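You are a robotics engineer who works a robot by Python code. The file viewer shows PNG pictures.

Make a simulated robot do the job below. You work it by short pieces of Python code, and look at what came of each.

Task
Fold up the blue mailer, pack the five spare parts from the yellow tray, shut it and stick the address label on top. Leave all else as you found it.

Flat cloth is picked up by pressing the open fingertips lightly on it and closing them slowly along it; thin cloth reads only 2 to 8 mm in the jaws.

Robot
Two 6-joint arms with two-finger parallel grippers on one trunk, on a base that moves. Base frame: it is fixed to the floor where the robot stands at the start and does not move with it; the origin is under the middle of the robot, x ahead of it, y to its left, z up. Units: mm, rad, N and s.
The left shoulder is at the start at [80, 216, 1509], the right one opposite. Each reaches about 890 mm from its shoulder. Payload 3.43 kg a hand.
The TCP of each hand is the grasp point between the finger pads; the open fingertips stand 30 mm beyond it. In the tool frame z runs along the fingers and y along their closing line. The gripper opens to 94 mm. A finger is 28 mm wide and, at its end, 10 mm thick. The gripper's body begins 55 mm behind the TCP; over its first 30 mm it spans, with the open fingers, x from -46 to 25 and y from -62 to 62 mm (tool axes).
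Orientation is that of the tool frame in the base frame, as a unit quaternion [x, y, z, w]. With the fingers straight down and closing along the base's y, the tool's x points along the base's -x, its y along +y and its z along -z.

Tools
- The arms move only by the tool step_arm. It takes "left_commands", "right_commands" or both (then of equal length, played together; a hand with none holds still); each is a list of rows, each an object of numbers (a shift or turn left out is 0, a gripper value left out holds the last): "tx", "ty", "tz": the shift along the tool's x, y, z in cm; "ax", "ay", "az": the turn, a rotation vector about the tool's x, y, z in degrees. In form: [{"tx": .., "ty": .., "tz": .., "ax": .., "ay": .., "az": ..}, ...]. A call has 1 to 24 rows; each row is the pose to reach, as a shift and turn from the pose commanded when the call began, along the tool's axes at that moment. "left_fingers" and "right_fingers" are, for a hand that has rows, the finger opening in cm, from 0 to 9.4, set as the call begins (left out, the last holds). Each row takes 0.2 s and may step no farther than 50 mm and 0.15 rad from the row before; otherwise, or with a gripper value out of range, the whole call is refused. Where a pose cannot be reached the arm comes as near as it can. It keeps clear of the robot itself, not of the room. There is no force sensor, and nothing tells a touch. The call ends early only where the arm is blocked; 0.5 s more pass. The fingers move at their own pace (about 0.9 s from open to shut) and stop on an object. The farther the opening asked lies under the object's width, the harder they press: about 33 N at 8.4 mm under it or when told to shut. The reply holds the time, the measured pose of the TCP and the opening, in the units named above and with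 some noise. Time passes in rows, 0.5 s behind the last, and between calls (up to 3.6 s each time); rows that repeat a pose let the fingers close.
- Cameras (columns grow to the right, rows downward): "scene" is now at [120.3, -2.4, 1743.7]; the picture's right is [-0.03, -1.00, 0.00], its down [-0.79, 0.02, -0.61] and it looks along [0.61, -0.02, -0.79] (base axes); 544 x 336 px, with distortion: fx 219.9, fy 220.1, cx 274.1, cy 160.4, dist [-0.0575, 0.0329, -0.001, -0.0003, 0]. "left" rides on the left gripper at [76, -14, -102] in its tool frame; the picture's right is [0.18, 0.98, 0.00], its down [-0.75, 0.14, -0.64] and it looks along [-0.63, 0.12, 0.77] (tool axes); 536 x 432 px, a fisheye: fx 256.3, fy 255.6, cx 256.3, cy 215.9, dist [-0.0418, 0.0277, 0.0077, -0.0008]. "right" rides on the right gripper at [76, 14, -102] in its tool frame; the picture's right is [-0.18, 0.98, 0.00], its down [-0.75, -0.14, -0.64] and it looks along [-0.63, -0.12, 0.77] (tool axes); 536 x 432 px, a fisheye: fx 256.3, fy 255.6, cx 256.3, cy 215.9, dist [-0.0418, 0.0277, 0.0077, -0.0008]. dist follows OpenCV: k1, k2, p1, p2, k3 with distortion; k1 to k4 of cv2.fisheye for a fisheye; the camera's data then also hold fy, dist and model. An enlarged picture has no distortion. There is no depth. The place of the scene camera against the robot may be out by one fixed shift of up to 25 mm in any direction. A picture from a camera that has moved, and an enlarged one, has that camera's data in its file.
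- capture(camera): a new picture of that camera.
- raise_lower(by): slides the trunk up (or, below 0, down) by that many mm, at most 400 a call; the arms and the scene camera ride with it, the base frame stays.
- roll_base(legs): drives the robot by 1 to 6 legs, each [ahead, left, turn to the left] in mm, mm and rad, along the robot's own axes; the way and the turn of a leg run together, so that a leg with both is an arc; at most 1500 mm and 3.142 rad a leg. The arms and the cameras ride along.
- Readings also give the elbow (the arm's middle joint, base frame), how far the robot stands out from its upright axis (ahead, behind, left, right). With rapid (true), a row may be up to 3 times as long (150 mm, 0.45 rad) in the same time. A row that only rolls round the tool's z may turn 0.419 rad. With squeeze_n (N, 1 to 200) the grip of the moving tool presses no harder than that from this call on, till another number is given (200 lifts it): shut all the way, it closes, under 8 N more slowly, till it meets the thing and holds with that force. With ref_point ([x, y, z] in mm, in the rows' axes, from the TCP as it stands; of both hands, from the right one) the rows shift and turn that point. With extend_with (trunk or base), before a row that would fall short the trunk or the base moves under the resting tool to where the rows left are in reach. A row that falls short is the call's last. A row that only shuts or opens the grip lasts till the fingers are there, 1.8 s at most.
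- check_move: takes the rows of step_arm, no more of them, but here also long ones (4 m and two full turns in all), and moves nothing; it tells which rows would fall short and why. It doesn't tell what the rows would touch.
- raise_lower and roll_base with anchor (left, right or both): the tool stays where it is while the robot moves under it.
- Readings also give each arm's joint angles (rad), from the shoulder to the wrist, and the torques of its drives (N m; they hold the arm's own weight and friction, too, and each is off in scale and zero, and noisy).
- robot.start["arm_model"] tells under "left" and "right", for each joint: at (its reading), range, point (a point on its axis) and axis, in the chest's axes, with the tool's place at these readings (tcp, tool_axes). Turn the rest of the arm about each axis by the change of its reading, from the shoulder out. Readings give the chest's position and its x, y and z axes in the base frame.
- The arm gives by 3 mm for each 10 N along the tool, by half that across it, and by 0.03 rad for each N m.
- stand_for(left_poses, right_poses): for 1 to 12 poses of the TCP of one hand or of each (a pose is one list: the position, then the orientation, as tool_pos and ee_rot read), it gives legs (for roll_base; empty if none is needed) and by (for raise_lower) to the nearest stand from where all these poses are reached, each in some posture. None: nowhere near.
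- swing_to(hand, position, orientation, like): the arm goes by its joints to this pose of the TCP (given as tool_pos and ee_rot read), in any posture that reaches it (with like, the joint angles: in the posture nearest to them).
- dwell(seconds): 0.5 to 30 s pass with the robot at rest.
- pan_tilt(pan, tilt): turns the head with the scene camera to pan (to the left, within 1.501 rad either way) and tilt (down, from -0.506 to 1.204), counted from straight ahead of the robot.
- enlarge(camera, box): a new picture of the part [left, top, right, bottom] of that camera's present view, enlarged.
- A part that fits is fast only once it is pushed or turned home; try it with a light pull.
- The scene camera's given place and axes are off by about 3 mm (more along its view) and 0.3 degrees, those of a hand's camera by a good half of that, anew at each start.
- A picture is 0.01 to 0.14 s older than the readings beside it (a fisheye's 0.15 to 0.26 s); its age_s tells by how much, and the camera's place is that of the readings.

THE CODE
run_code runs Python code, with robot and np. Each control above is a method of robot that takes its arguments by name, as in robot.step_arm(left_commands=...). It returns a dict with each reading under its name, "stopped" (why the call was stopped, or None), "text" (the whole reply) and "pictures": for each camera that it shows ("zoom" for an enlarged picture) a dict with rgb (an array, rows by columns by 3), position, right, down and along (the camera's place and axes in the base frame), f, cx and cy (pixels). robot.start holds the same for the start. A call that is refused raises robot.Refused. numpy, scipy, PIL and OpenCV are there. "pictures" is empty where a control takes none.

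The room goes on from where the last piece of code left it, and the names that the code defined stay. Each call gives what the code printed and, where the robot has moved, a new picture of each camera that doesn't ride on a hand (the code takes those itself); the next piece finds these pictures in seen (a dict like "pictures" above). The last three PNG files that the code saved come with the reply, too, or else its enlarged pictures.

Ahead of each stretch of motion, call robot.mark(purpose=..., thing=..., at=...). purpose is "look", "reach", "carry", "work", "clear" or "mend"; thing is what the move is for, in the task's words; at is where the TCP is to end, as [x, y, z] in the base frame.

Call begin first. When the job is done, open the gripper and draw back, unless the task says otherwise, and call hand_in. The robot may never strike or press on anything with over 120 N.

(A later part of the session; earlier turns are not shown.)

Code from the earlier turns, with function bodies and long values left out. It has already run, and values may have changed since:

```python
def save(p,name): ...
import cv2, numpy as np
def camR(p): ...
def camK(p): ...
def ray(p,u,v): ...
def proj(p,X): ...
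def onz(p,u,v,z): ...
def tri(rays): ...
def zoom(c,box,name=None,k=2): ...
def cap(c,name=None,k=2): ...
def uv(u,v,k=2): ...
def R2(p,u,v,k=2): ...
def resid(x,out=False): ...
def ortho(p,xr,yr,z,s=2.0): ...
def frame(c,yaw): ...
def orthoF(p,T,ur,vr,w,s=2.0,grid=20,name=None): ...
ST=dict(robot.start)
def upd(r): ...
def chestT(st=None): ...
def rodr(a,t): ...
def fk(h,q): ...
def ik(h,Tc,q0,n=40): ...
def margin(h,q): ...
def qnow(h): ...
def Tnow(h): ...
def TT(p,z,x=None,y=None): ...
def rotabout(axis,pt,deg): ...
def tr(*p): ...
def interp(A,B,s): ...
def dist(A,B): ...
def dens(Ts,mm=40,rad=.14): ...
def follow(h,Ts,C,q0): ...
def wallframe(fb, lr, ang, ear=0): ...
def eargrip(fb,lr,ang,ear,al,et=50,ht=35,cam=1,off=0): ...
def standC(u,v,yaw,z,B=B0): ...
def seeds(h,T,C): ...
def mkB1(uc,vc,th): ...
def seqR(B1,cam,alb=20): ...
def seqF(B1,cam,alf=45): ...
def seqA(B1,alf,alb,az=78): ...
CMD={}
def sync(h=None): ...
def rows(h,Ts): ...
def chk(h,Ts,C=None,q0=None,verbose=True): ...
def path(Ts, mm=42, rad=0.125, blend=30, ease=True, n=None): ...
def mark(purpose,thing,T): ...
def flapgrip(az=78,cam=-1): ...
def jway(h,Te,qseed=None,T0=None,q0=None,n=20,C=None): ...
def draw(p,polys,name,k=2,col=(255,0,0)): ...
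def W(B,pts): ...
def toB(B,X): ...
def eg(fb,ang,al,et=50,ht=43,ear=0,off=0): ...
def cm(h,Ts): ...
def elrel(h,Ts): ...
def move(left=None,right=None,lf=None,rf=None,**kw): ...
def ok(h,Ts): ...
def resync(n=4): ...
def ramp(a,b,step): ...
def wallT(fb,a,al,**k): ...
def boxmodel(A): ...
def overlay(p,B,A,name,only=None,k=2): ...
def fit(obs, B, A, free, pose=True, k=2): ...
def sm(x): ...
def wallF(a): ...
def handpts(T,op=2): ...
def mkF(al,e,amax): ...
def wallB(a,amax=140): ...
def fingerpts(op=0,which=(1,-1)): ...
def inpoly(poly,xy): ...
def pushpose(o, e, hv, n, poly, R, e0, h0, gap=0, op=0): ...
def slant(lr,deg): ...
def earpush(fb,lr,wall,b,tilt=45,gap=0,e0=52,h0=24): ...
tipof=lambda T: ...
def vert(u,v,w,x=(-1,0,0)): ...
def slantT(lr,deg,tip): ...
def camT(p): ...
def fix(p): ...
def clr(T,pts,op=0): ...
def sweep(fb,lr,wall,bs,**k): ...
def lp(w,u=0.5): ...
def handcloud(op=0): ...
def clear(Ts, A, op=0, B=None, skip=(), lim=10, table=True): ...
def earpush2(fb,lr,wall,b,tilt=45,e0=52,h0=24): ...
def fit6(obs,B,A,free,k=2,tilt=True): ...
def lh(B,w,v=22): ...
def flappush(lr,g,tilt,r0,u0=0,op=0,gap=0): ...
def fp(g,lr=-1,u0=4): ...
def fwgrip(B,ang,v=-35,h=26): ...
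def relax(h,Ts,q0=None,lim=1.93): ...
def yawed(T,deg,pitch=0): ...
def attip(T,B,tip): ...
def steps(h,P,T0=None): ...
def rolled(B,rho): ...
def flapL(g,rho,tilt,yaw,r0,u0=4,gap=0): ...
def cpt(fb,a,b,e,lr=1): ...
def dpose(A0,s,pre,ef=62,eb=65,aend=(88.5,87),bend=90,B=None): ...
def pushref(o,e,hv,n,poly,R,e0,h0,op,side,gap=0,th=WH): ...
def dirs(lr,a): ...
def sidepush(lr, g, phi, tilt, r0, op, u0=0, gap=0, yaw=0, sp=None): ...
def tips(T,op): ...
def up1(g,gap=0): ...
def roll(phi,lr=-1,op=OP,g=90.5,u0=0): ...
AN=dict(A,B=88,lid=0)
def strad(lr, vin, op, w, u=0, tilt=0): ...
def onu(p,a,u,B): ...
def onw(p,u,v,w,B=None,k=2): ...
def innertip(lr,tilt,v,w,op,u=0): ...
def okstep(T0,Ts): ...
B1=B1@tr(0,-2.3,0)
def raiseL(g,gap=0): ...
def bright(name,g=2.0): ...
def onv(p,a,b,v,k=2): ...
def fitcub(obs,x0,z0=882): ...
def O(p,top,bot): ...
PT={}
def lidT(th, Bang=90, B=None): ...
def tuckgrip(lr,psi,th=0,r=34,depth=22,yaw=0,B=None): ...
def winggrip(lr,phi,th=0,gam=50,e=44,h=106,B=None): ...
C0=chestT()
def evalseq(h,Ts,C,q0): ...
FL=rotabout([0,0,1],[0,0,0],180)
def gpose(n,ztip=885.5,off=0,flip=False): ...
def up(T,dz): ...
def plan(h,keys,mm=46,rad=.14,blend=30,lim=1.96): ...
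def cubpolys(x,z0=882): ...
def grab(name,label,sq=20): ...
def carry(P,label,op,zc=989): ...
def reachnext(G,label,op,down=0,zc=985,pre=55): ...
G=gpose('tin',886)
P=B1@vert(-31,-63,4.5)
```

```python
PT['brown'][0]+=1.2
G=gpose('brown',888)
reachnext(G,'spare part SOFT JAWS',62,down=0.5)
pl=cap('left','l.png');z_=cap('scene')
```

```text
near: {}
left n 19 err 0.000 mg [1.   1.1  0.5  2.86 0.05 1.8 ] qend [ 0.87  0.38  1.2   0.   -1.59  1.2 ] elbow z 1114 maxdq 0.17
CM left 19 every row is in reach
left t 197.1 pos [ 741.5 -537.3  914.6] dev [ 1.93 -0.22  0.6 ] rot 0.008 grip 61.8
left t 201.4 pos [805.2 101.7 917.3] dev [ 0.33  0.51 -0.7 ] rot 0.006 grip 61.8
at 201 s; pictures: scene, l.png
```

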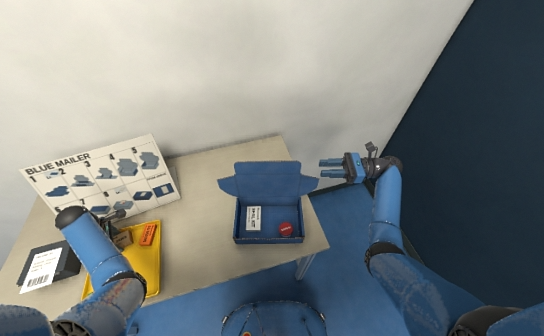

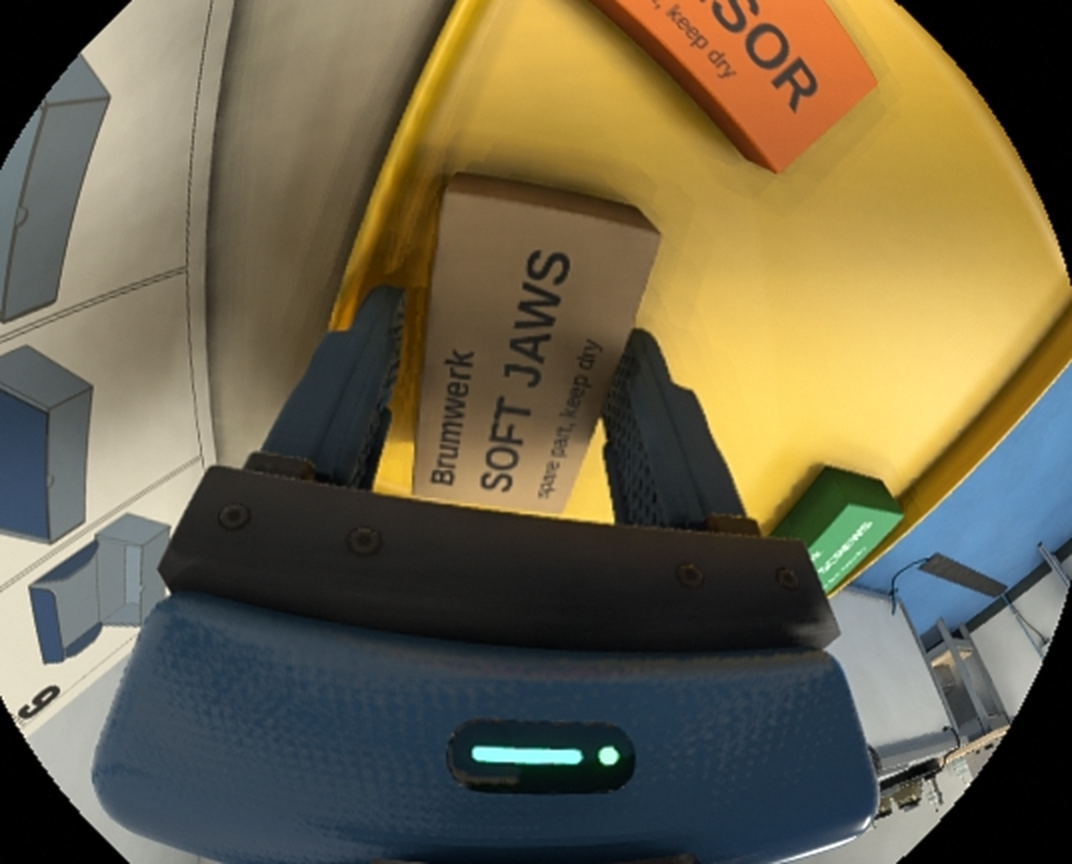

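```python
grab('brown','',sq=24)
P=B1@vert(19,-5.5,7.2)
carry(P,'spare part SOFT JAWS',49)
pl=cap('left','l.png')
```

```text
left t 203.1 pos [805.3 102.1 916.9] dev [ 0.43  0.91 -1.1 ] rot 0.006 grip 49.7
near: {}
left n 19 err 0.000 mg [1.   1.19 0.58 2.86 0.05 1.8 ] qend [-0.48  0.28  1.35 -0.   -1.63  0.48] elbow z 1117 maxdq 0.16
CM left 19 every row is in reach
[[-8.0, 167.0, 109.0], [-2.0, 128.0, 109.0], [4.0, 90.0, 109.0], [10.0, 51.0, 109.0], [16.0, 12.0, 108.0], [19.0, -6.0, 73.0], [19.0, -6.0, 28.0], [19.0, -6.0, 7.0]]
left t 207.4 pos [ 801.9 -488.2  916.4] dev [ 3.4   0.57 -0.8 ] rot 0.005 grip 49.7
at 207 s; pictures: scene, l.png
```

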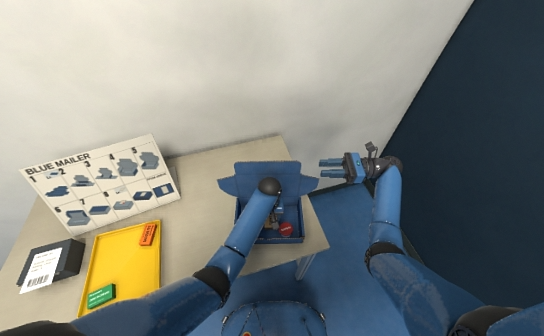

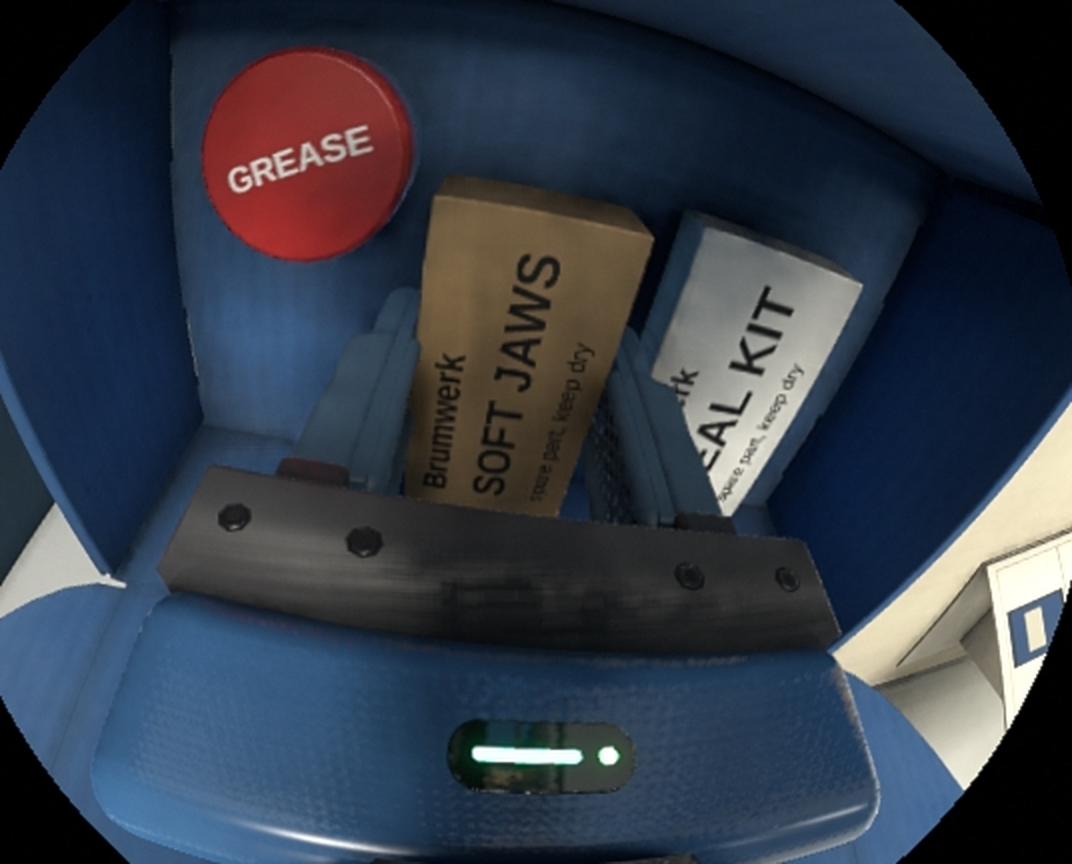

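```python
def reachpre(G,label,op,down=0,zc=985,pre=45):
    T0=up(CMD['left'],-down);La=T0.copy();La[2,3]=zc+30;Ga=up(G,pre)
    Lb=interp(La,Ga,.6);Lb[2,3]=zc+30
    Ts=plan('left',[T0,La,Lb,Ga],blend=24,mm=46)
    nr=clear(dens(Ts,8,.05),AN,op=op,skip=('base',),lim=6)
    assert ok('left',Ts) and not [k for k,v in nr.items() if v[0]<2.5],nr
    mark('clear','spare part in the blue mailer',T0)
    move(left=[T0],lf=op)
    assert ST['left_grip_width']>op-3
    mark('reach',label+' in the yellow tray',G);return move(left=Ts)
G=gpose('orange',886.5,off=10)
reachpre(G,'spare part SENSOR',56)
pl=cap('left','l.png')
Fo=frame([PT['orange'][0],PT['orange'][1],0],PT['orange'][2]-180)
orthoF(pl,Fo,(-60,70),(-70,50),899,s=6,grid=10,name='o.png');
```

```text
near: {}
left n 14 err 0.000 mg [1.19 1.19 0.59 2.86 0.05 2.33] qend [ 0.68  0.2   1.61  0.   -1.8  -0.68] elbow z 1117 maxdq 0.13
CM left 14 every row is in reach
left t 208.1 pos [ 800.6 -488.1  916.7] dev [ 2.1   0.67 -0.5 ] rot 0.006 grip 55.9
left t 211.4 pos [805.7  -6.2 962. ] dev [-0.17  0.66  0.5 ] rot 0.006 grip 55.9
at 211 s; pictures: scene, l.png, o.png
```

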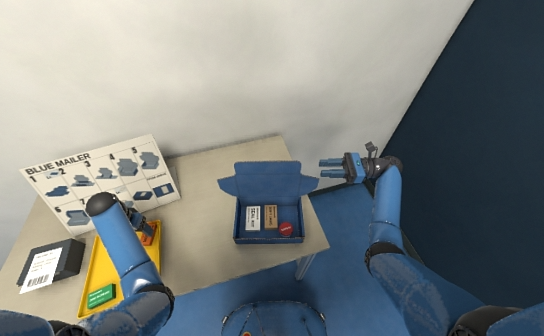

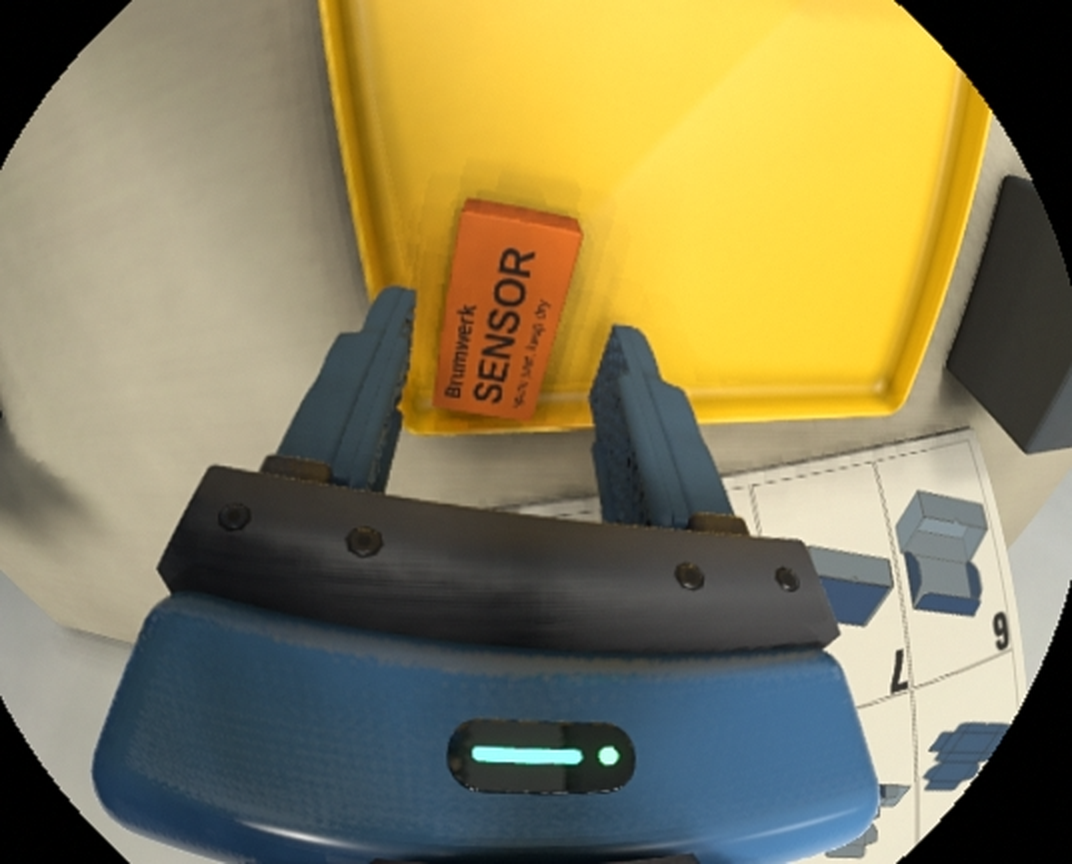

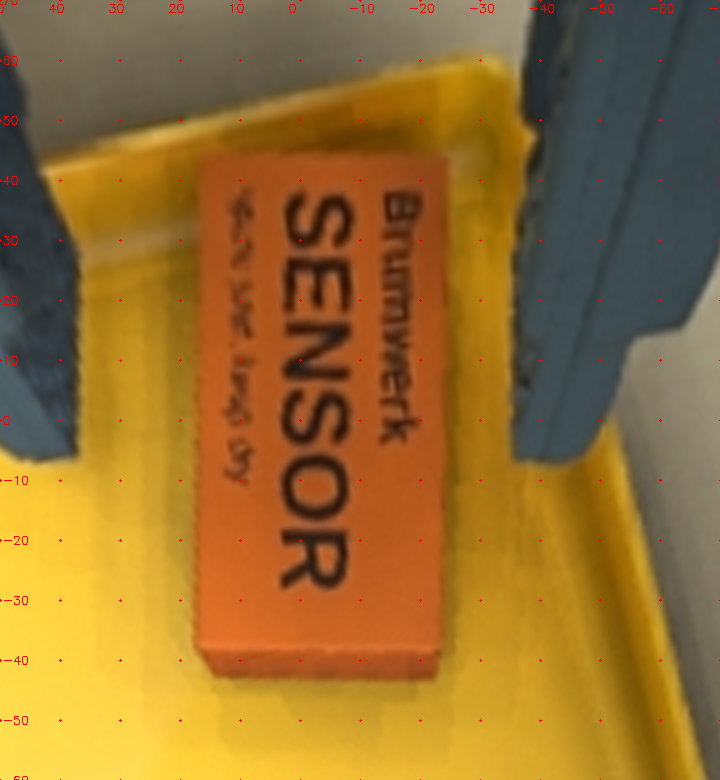

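```python
c=W(Fo,[3,-3,0])[0];PT['orange'][:2]=c[:2]
G=gpose('orange',887,off=9)
mark('reach','spare part SENSOR in the yellow tray',G)
move(left=path([CMD['left'],up(G,30),G],mm=22,blend=10),lf=49)
grab('orange','')
dz=ST['left_tool_pos'][2]-30-882
P=B1@vert(19-9,63,2.3+16+dz)
carry(P,'spare part SENSOR',40)
pl=cap('left','l.png')
```

```text
left t 212.5 pos [809.4  -9.4 916.3] dev [ 0.06  1.06 -0.7 ] rot 0.007 grip 48.3
left t 213.4 pos [810.4 -10.1 915.7] dev [ 1.06  0.36 -1.3 ] rot 0.007 grip 39.1
near: {}
left n 13 err 0.000 mg [1.21 1.2  0.59 2.86 0.05 2.34] qend [-0.35  0.18  1.54  0.   -1.72  0.34] elbow z 1117 maxdq 0.14
CM left 13 every row is in reach
[[-21.0, 273.0, 109.0], [-15.0, 228.0, 109.0], [-8.0, 184.0, 109.0], [-1.0, 139.0, 109.0], [5.0, 95.0, 109.0], [10.0, 63.0, 87.0], [10.0, 63.0, 42.0], [10.0, 63.0, 22.0]]
left t 216.5 pos [ 801.6 -418.9  933.4] dev [0.51 0.83 1.4 ] rot 0.006 grip 39.1
at 216 s; pictures: scene, l.png
```

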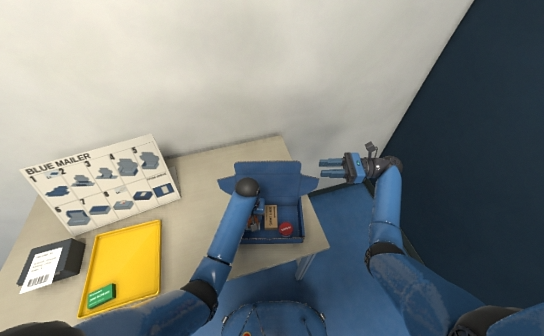

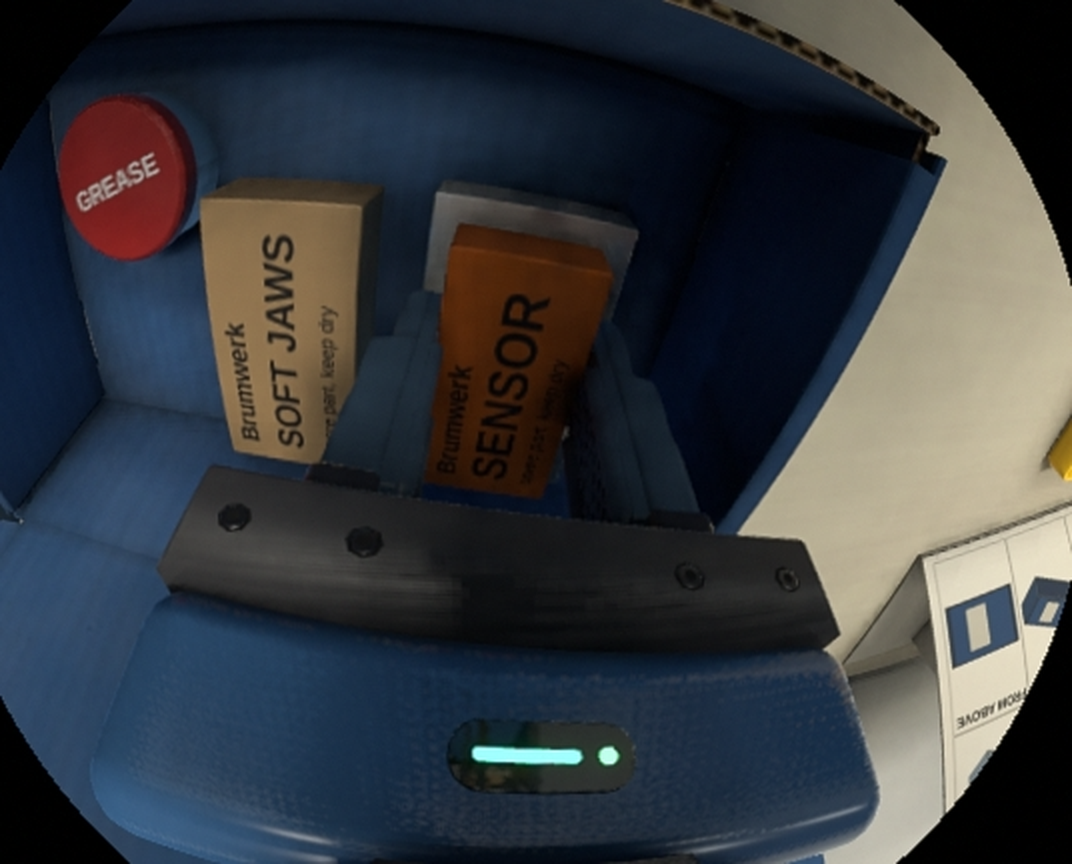

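```python
G=gpose('green',888,off=16)
reachpre(G,'spare part JAW SCREWS',51,down=1)
pl=cap('left','l.png')
Fg=frame([PT['green'][0],PT['green'][1],0],PT['green'][2]+180)
orthoF(pl,Fg,(-70,50),(-50,70),904,s=6,grid=10,name='o.png')
zs=fix(zoom('scene',[225,185,315,255],'zs.png'))
```

```text
near: {}
left n 17 err 0.000 mg [0.71 0.96 0.35 2.86 0.05 2.17] qend [ 1.16  0.04  1.81 -0.   -1.85  0.83] elbow z 1113 maxdq 0.14
CM left 17 every row is in reach
left t 217.2 pos [ 802.1 -419.   932.3] dev [1.01 0.73 1.3 ] rot 0.005 grip 51.2
left t 221.1 pos [634.1  92.2 961.8] dev [ 0.02 -1.82 -1.2 ] rot 0.007 grip 51.2
at 221 s; pictures: scene, l.png, o.png, zs.png
```

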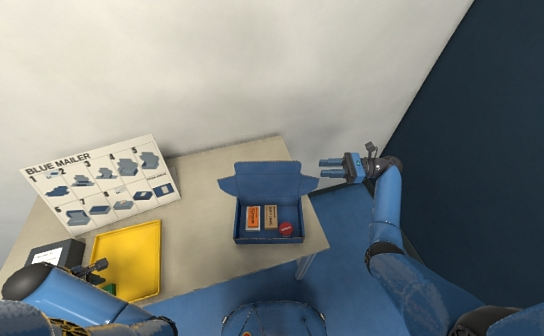

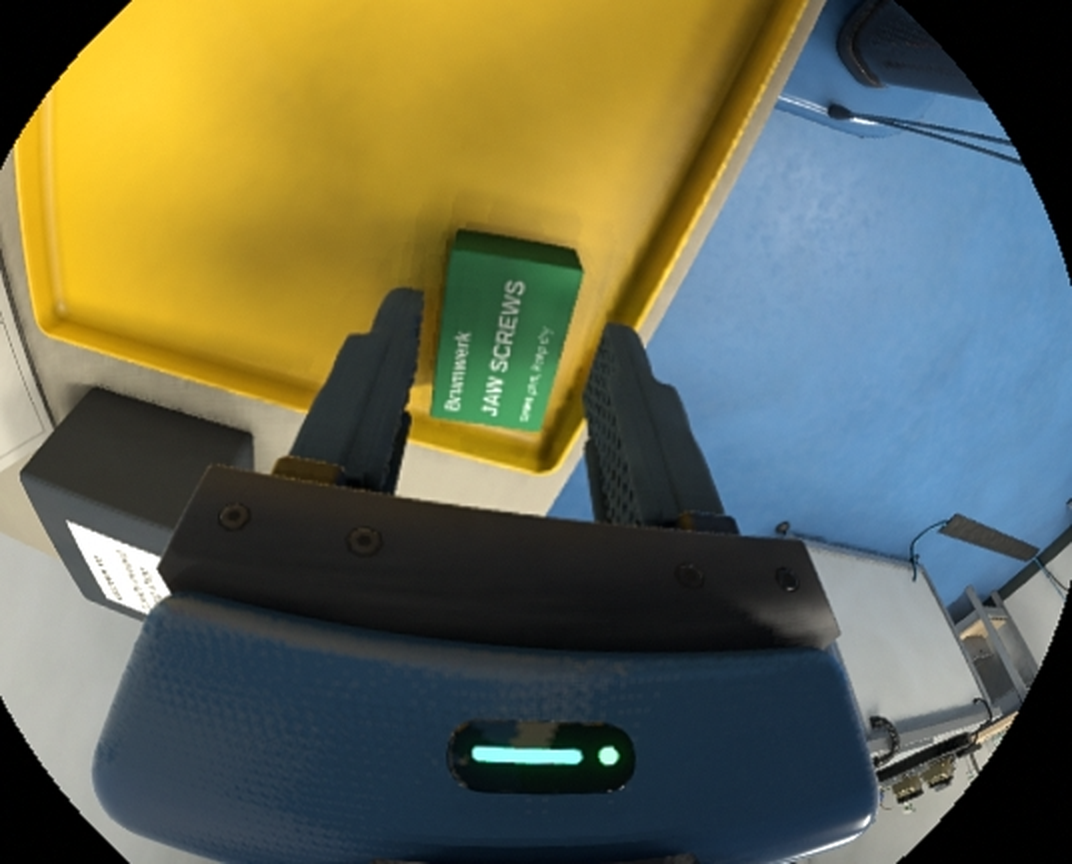

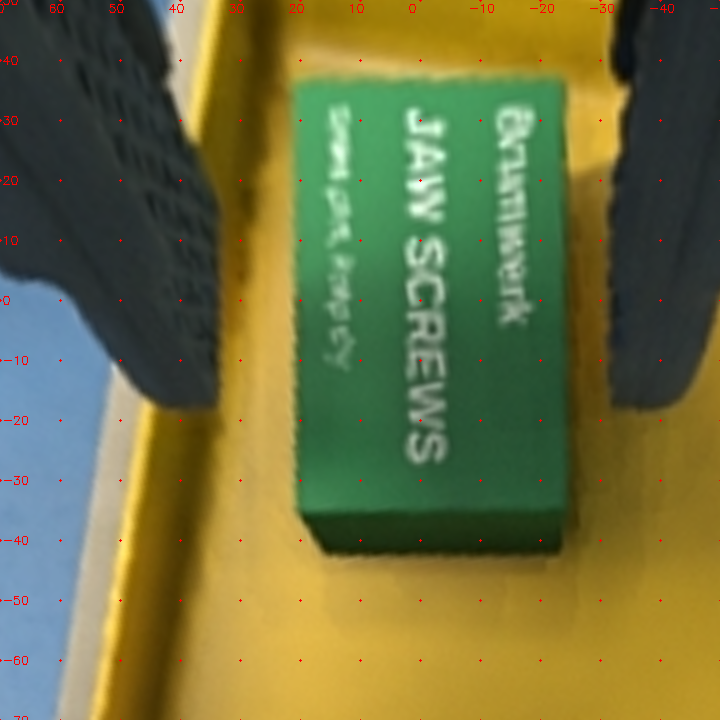

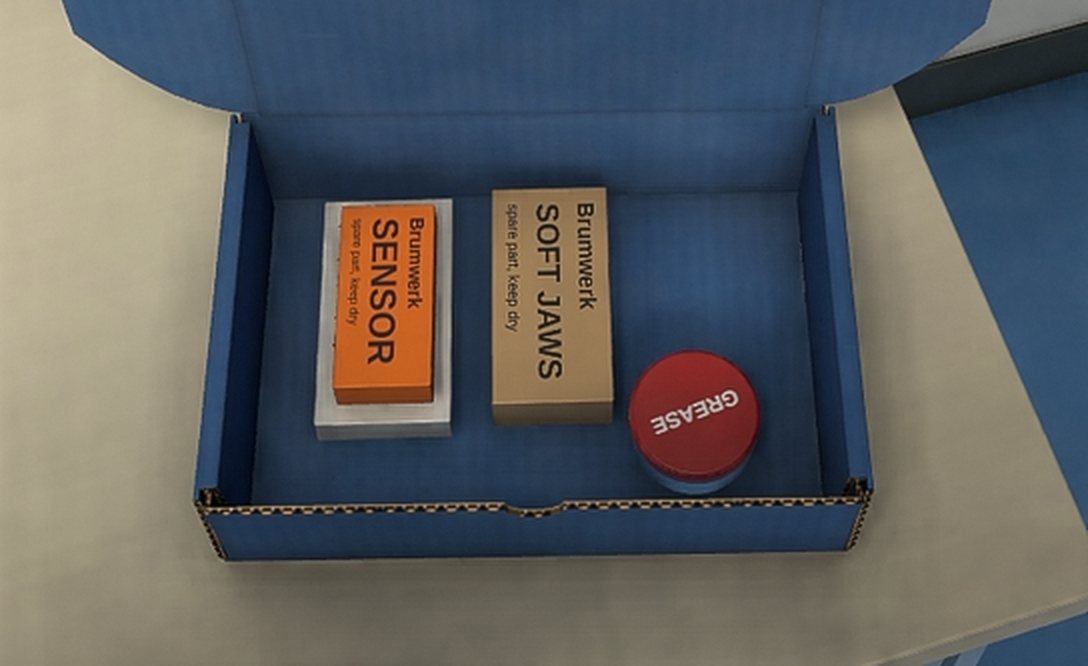

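```python
print('tin',onw(zs,695,412,20.5),'brown',onw(zs,613,402,27),onw(zs,607,188,27))
c=W(Fg,[1,-2,0])[0];PT['green'][:2]=c[:2]
G=gpose('green',891.5,off=16)
mark('reach','spare part JAW SCREWS in the yellow tray',G)
move(left=path([CMD['left'],up(G,30),G],mm=22,blend=10))
grab('green','',sq=24)
dz=ST['left_tool_pos'][2]-30-882
P=B1@vert(37.5-16,-70,2.3+dz)
carry(P,'spare part JAW SCREWS',44,zc=992)
pl=cap('left','l.png')
```

```text
tin [-31.75 -66.36  20.5 ] brown [-29.25 -32.72  27.  ] [ 66.06 -33.01  27.  ]
left t 221.9 pos [635.7  95.  921.1] dev [-0.07 -0.49 -0.4 ] rot 0.007 grip 51.2
left t 223.4 pos [635.6  95.1 920.9] dev [-0.17 -0.39 -0.6 ] rot 0.005 grip 43.7
near: {}
left n 19 err 0.000 mg [0.71 0.91 0.3  2.86 0.05 2.11] qend [-0.6   0.39  1.2  -0.   -1.59  0.59] elbow z 1114 maxdq 0.16
CM left 19 every row is in reach
[[-56.0, 112.0, 112.0], [-38.0, 70.0, 112.0], [-21.0, 29.0, 112.0], [-3.0, -12.0, 112.0], [14.0, -53.0, 112.0], [22.0, -70.0, 76.0], [22.0, -70.0, 31.0], [22.0, -70.0, 11.0]]
left t 227.7 pos [ 791.6 -554.1  921.7] dev [ 1.44 -1.33  0.5 ] rot 0.005 grip 43.7
at 228 s; pictures: scene, l.png
```

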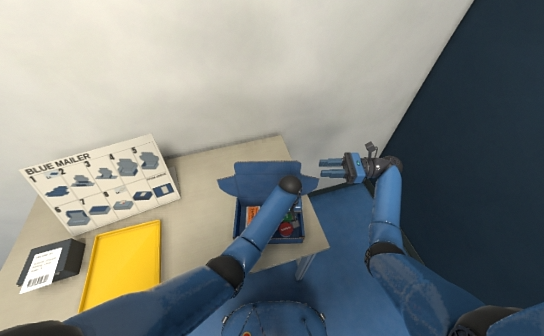

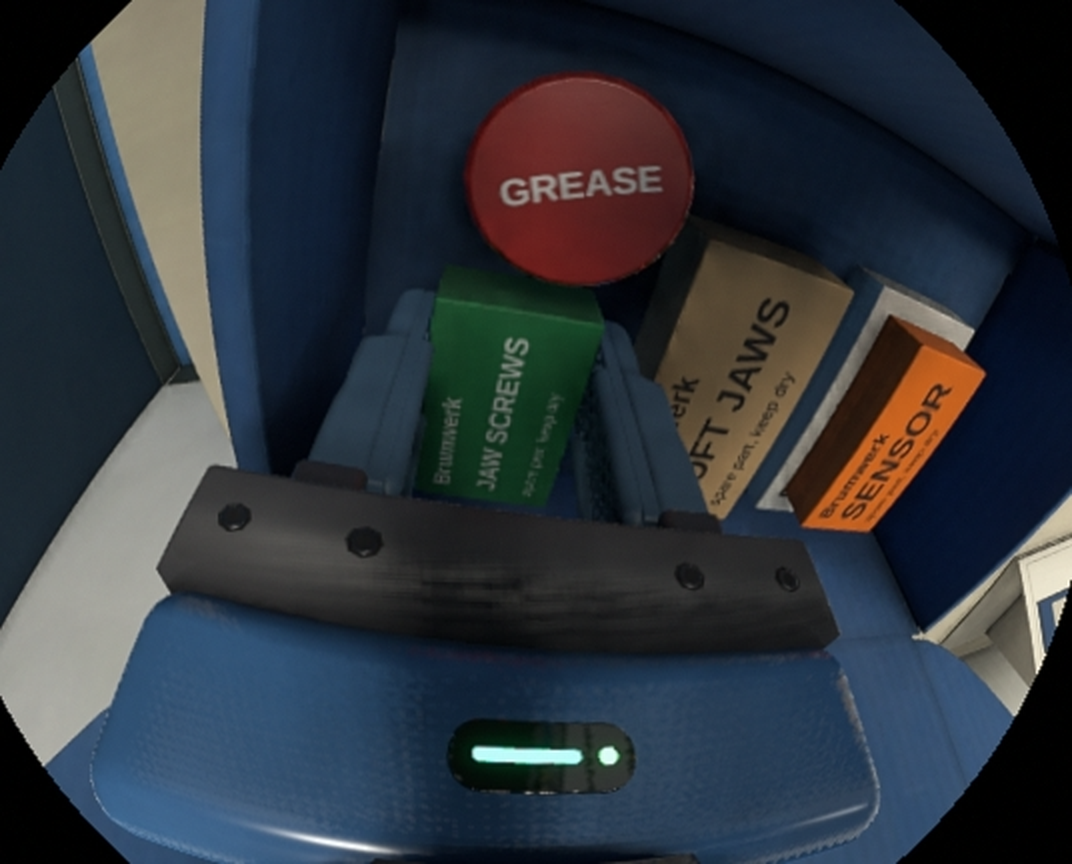

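```python
pr=cap('right','r.png');overlay(pr,B1,AN,'ro.png',only=['lid','tuck','wR','B','oR','F'])
def wg(lr,phi,th=-2,gam=50,e=44,h=106,back=0):
    return winggrip(lr,phi,th,gam,e,h)@FL@tr(0,0,-back)
def wingseq(lr,th1=42,g1=35,pe=97):
    a=[wg(lr,p,-2) for p in np.linspace(0,pe,15)]
    b=[wg(lr,pe-(pe-92)*s,-2+(th1+2)*s,50+(g1-50)*s) for s in np.linspace(0,1,10)[1:]]
    return a,b
for lr,h in((1,'left'),(-1,'right')):
    a,b=wingseq(lr)
    q=follow(h,dens([CMD[h],wg(lr,0,back=45)]),C0,qnow(h))[0][-1]
    qs,e,mg,el=evalseq(h,[wg(lr,0,back=45)]+a+b,chestT(),q);print(h,e,mg);print(qs[::4],el[-1])
    k='wL' if lr>0 else 'wR'
    for T,(p,t) in zip([a[0],a[7],a[10],a[14],b[4],b[-1]],[(0,-2),(48,-2),(69,-2),(97,-2),(94,22),(92,42)]):
        A=dict(AN,lid=t,tuck=50);A[k]=p;clear([T],A,op=4,skip=(k,),lim=15)
    hc=np.concatenate(handcloud(4));print('lowest',(hc@b[-1][:3,:3].T+b[-1][:3,3])[:,2].min())
```

```text
left 0.00013568003780802407 [ 1.24  0.64  0.32  1.47 -0.07  1.46]
[[ 0.34  0.46  1.46  0.95 -2.07 -1.48]
 [ 0.29  0.19  1.77  0.89 -1.8  -1.2 ]
 [ 0.19 -0.07  2.1   0.65 -1.46 -0.79]
 [-0.14 -0.22  2.24  0.09 -1.19 -0.1 ]
 [-0.45 -0.23  2.21 -0.46 -1.2   0.55]
 [-0.54 -0.44  2.14 -0.75 -0.82  0.88]
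 [-0.62 -0.52  1.93 -1.4  -0.63  1.55]] [ -39.07  301.21 -333.4 ]
near: {}
near: {}
near: {}
near: {}
near: {}
near: {}
lowest 928.8276113357083
right 0.0001326163550110509 [ 1.13  0.67  0.33  1.48 -0.04  1.45]
[[ 0.3   0.43  1.51  0.96 -2.05 -1.43]
 [ 0.24  0.17  1.81  0.88 -1.76 -1.16]
 [ 0.12 -0.09  2.12  0.61 -1.42 -0.73]
 [-0.23 -0.22  2.24  0.01 -1.18 -0.  ]
 [-0.53 -0.21  2.18 -0.52 -1.24  0.63]
 [-0.64 -0.4   2.12 -0.83 -0.91  0.97]
 [-0.74 -0.48  1.91 -1.38 -0.76  1.55]] [ -18.83 -305.83 -338.69]
near: {}
near: {}
near: {}
near: {}
near: {}
near: {}
lowest 928.8276113357083
at 228 s; pictures: r.png, ro.png
```

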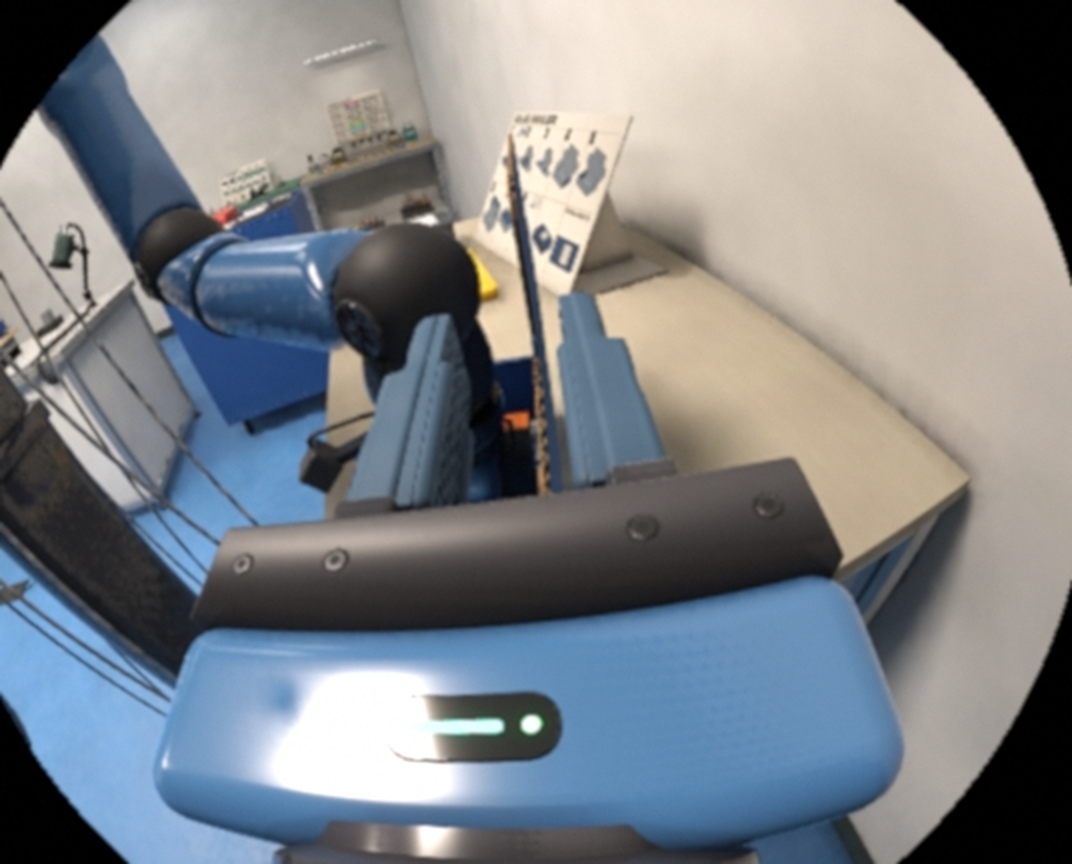

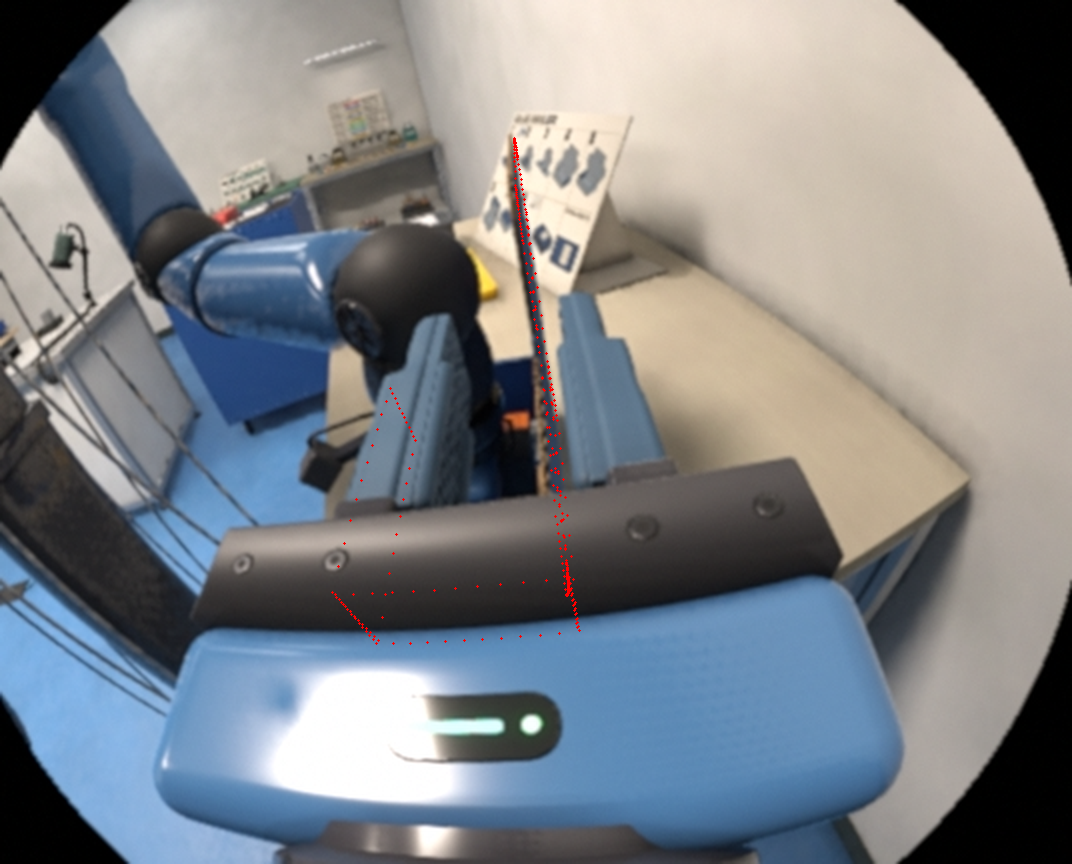

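```python
TH0=-1.0;AN['lid']=TH0
def wg(lr,phi,th=TH0,gam=54,e=44,h=104,back=0):
    return winggrip(lr,phi,th,gam,e,h)@FL@tr(0,0,-back)
T0=up(CMD['left'],-0.5);La=T0.copy();La[2,3]=1012
Lpre=wg(1,0,e=84)
Lb=attip(interp(La,Lpre,.5),B1,[5,120,130])
Lc=attip(interp(La,Lpre,.85),B1,[35,205,165])
TsL=plan('left',[T0,La,Lb,Lc,Lpre],blend=30,lim=1.97)
print([toB(B1,tipof(T)).round().tolist() for T in TsL],dist(TsL[-1],Lpre))
clear(dens(TsL,8,.05),AN,op=51,skip=('base',),lim=12);print(ok('left',TsL))
print(chk('left',[wg(1,0)],q0=chk('left',TsL)[0]))
RG=tuckgrip(-1,0,TH0)
TsR=plan('right',[CMD['right'],tr(*(B1[:3,:3]@[0,-35,0]))@RG,RG],mm=30)
Fold=[tuckgrip(-1,p,TH0) for p in ramp(0,102,7.5)]
print(len(TsR),len(Fold),okstep(RG,Fold),ok('right',TsR+Fold))
for p in (0,50,102): clear([tuckgrip(-1,p,TH0)],dict(AN,tuck=p),op=2,skip=('tuck',),lim=15)
clear([tuckgrip(-1,102,TH0)],dict(AN,tuck=60),op=78,skip=('tuck',),lim=15)
```

```text
[[21.0, -70.0, 37.0], [21.0, -69.0, 81.0], [20.0, -46.0, 105.0], [18.0, -17.0, 109.0], [16.0, 12.0, 113.0], [13.0, 40.0, 117.0], [11.0, 69.0, 122.0], [8.0, 97.0, 126.0], [8.0, 122.0, 132.0], [13.0, 142.0, 139.0], [20.0, 160.0, 146.0], [26.0, 178.0, 154.0], [33.0, 196.0, 162.0], [48.0, 203.0, 169.0], [71.0, 199.0, 178.0], [82.0, 198.0, 181.0]] (np.float64(1.9021771613275331), 0.06341653171261574)
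near: {('finger', 'sR'): (7.1, 0), ('finger', 'iR'): (7.1, 0), ('finger', 'eBR'): (11.9, 0), ('wrist', 'tuck'): (11.4, 0)}
left n 16 err 0.000 mg [1.27 1.17 0.58 1.88 0.04 1.42] qend [ 0.38  0.4   1.42  0.99 -1.97 -1.58] elbow z 1117 maxdq 0.20
CM left 16 every row is in reach
True
left n 16 err 0.000 mg [1.27 1.17 0.58 1.88 0.04 1.42] qend [ 0.38  0.4   1.42  0.99 -1.97 -1.58] elbow z 1117 maxdq 0.20
left n 1 err 0.000 mg [1.57 1.55 1.15 1.88 0.04 1.47] qend [ 0.29  0.4   1.42  0.99 -1.96 -1.53] elbow z 1159 maxdq 0.00
(array([ 0.29,  0.4 ,  1.42,  0.99, -1.96, -1.53]), np.True_)
right n 19 err 0.000 mg [1.53 1.39 1.15 1.26 0.1  1.31] qend [ 0.22  0.24  1.36  1.58 -1.78 -0.17] elbow z 1135 maxdq 0.14
CM right 19 right hand would fall short: row 4, 5, 6, 7, 8, 9, 10, 11, 12, 13, 14, 15, 16, 17, 18, 19 (row 4: the arm would meet the other arm; short by 8.0 mm and 0.0 rad; the last pose is in reach with the trunk moved by -100.0 mm; with extend_with the robot looks for a place from which the rows are in reach)
4 15 [4.29 0.13] False
near: {}
near: {('bulge', 'wR'): (12.4, 0)}
near: {('rail', 'wR'): (0.2, 0), ('body', 'wR'): (9.0, 0), ('bulge', 'wR'): (10.0, 0)}
near: {('finger', 'lid'): (8.4, 0), ('finger', 'wR'): (8.4, 0), ('rail', 'wR'): (0.2, 0), ('body', 'wR'): (9.0, 0), ('bulge', 'wR'): (10.0, 0)}
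at 228 s; pictures: scene
```

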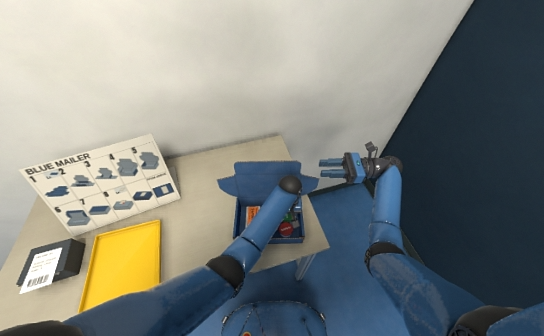

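```python
def tg(p,th=None,**k): return tuckgrip(-1,p,TH0 if th is None else th,r=43,depth=19,**k)
for p in (50,80,100): clear([tg(p)],dict(AN,tuck=p),op=2,skip=('tuck',),lim=15)
clear([tg(100)],dict(AN,tuck=60),op=78,skip=('tuck',),lim=15)
RG=tg(0)
TsR=plan('right',[CMD['right'],tr(*(B1[:3,:3]@[0,-35,0]))@RG,RG],mm=24)
mark('clear','spare part JAW SCREWS in the blue mailer',T0)
move(left=[T0],lf=51)
mark('reach','tuck flap and left wing of the lid',RG)
move(left=TsL,right=[CMD['right']]*(len(TsL)-len(TsR))+TsR)
pr=cap('right','r.png');pl=cap('left','l.png');zs=fix(zoom('scene',[205,150,335,260],'zs.png'))
```

```text
near: {}
near: {('bulge', 'wR'): (12.8, 0)}
near: {('rail', 'wR'): (10.9, 0), ('body', 'wR'): (14.0, 0), ('bulge', 'wR'): (12.8, 0)}
near: {('rail', 'wR'): (10.5, 0), ('body', 'wR'): (14.0, 0), ('bulge', 'wR'): (12.8, 0)}
left t 228.4 pos [ 792.  -553.6  921.2] dev [ 1.84 -0.83  0.5 ] rot 0.005 grip 50.4
left t 232.1 pos [ 896.3 -273.7 1078.5] dev [-0.83  0.86 -0.42] rot 0.003 grip 50.4
right t 232.1 pos [ 843.3 -611.5 1155.1] dev [0.3  0.96 0.85] rot 0.004 grip 30.3
at 232 s; pictures: scene, r.png, l.png, zs.png
```

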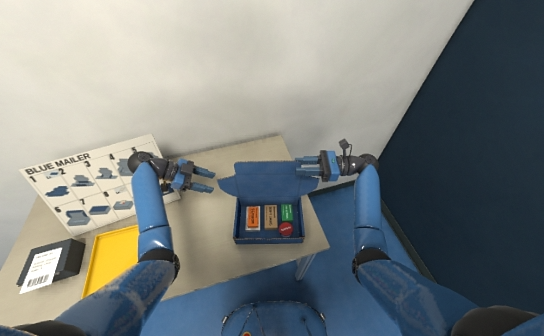

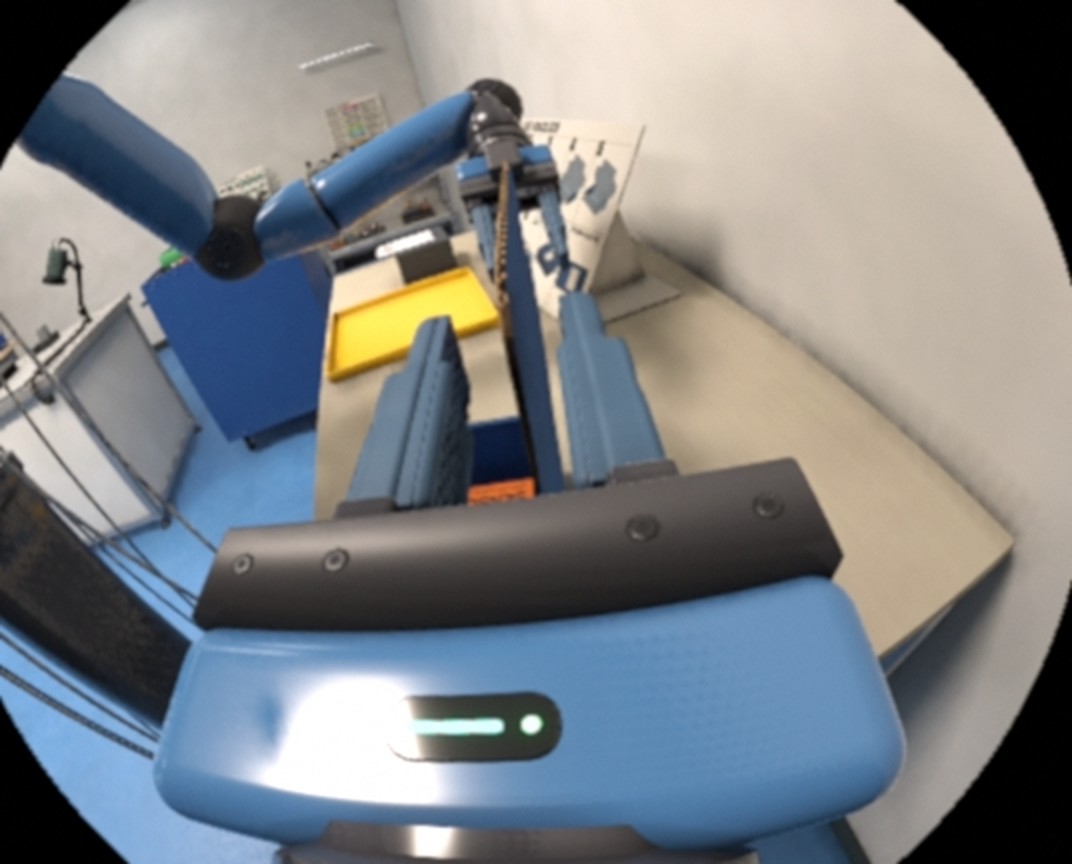

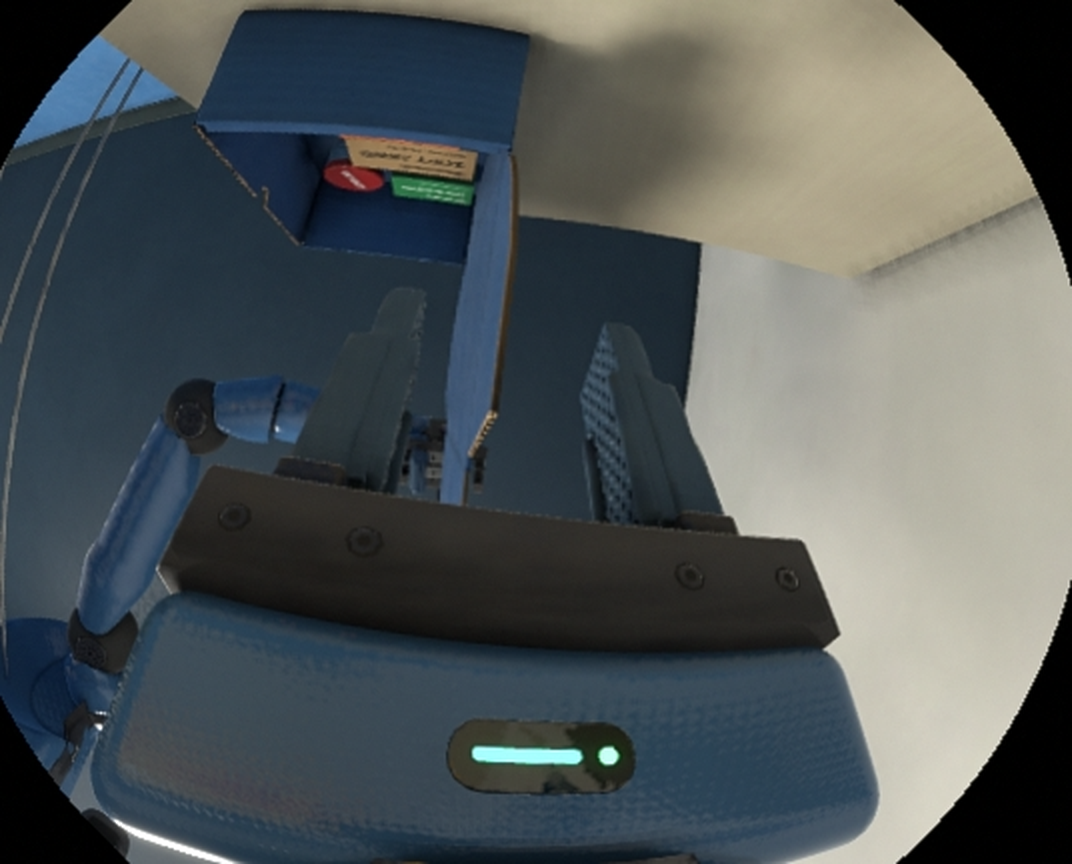

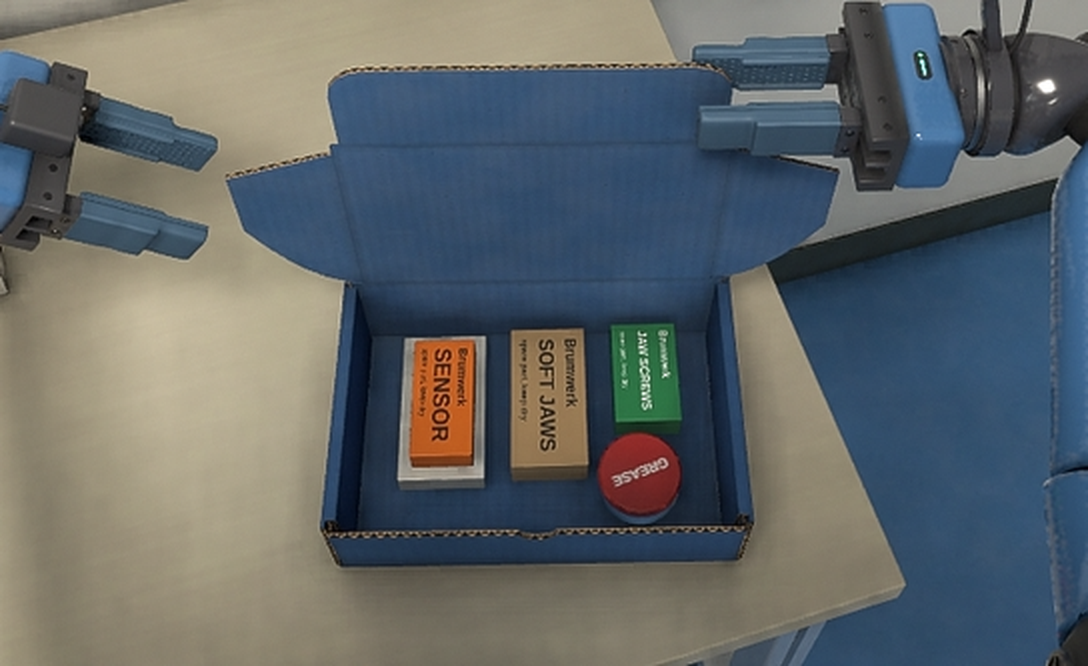

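```python
Fold=[tg(p) for p in ramp(0,100,7.6)]
print(okstep(RG,Fold));assert ok('right',Fold)
mark('work','tuck flap of the lid: fold it along its crease',Fold[-1])
move(right=[RG],rf=0,squeeze_n=22)
assert 0.5<ST['right_grip_width']<8
move(right=Fold)
pl=cap('left','l.png');zs=fix(zoom('scene',[205,150,335,260],'zs.png'))
```

```text
[5.73 0.13]
right n 14 err 0.000 mg [1.64 1.37 1.11 1.26 0.21 1.36] qend [ 0.23  0.22  1.39  1.58 -1.8  -0.12] elbow z 1132 maxdq 0.15
CM right 14 every row is in reach
right t 233.4 pos [ 843.9 -610.1 1154.7] dev [0.9  2.36 0.45] rot 0.001 grip 2.1
right t 237.2 pos [ 799.3 -603.7 1105.7] dev [0.22 1.3  0.01] rot 0.018 grip 2.1
at 237 s; pictures: scene, l.png, zs.png
```

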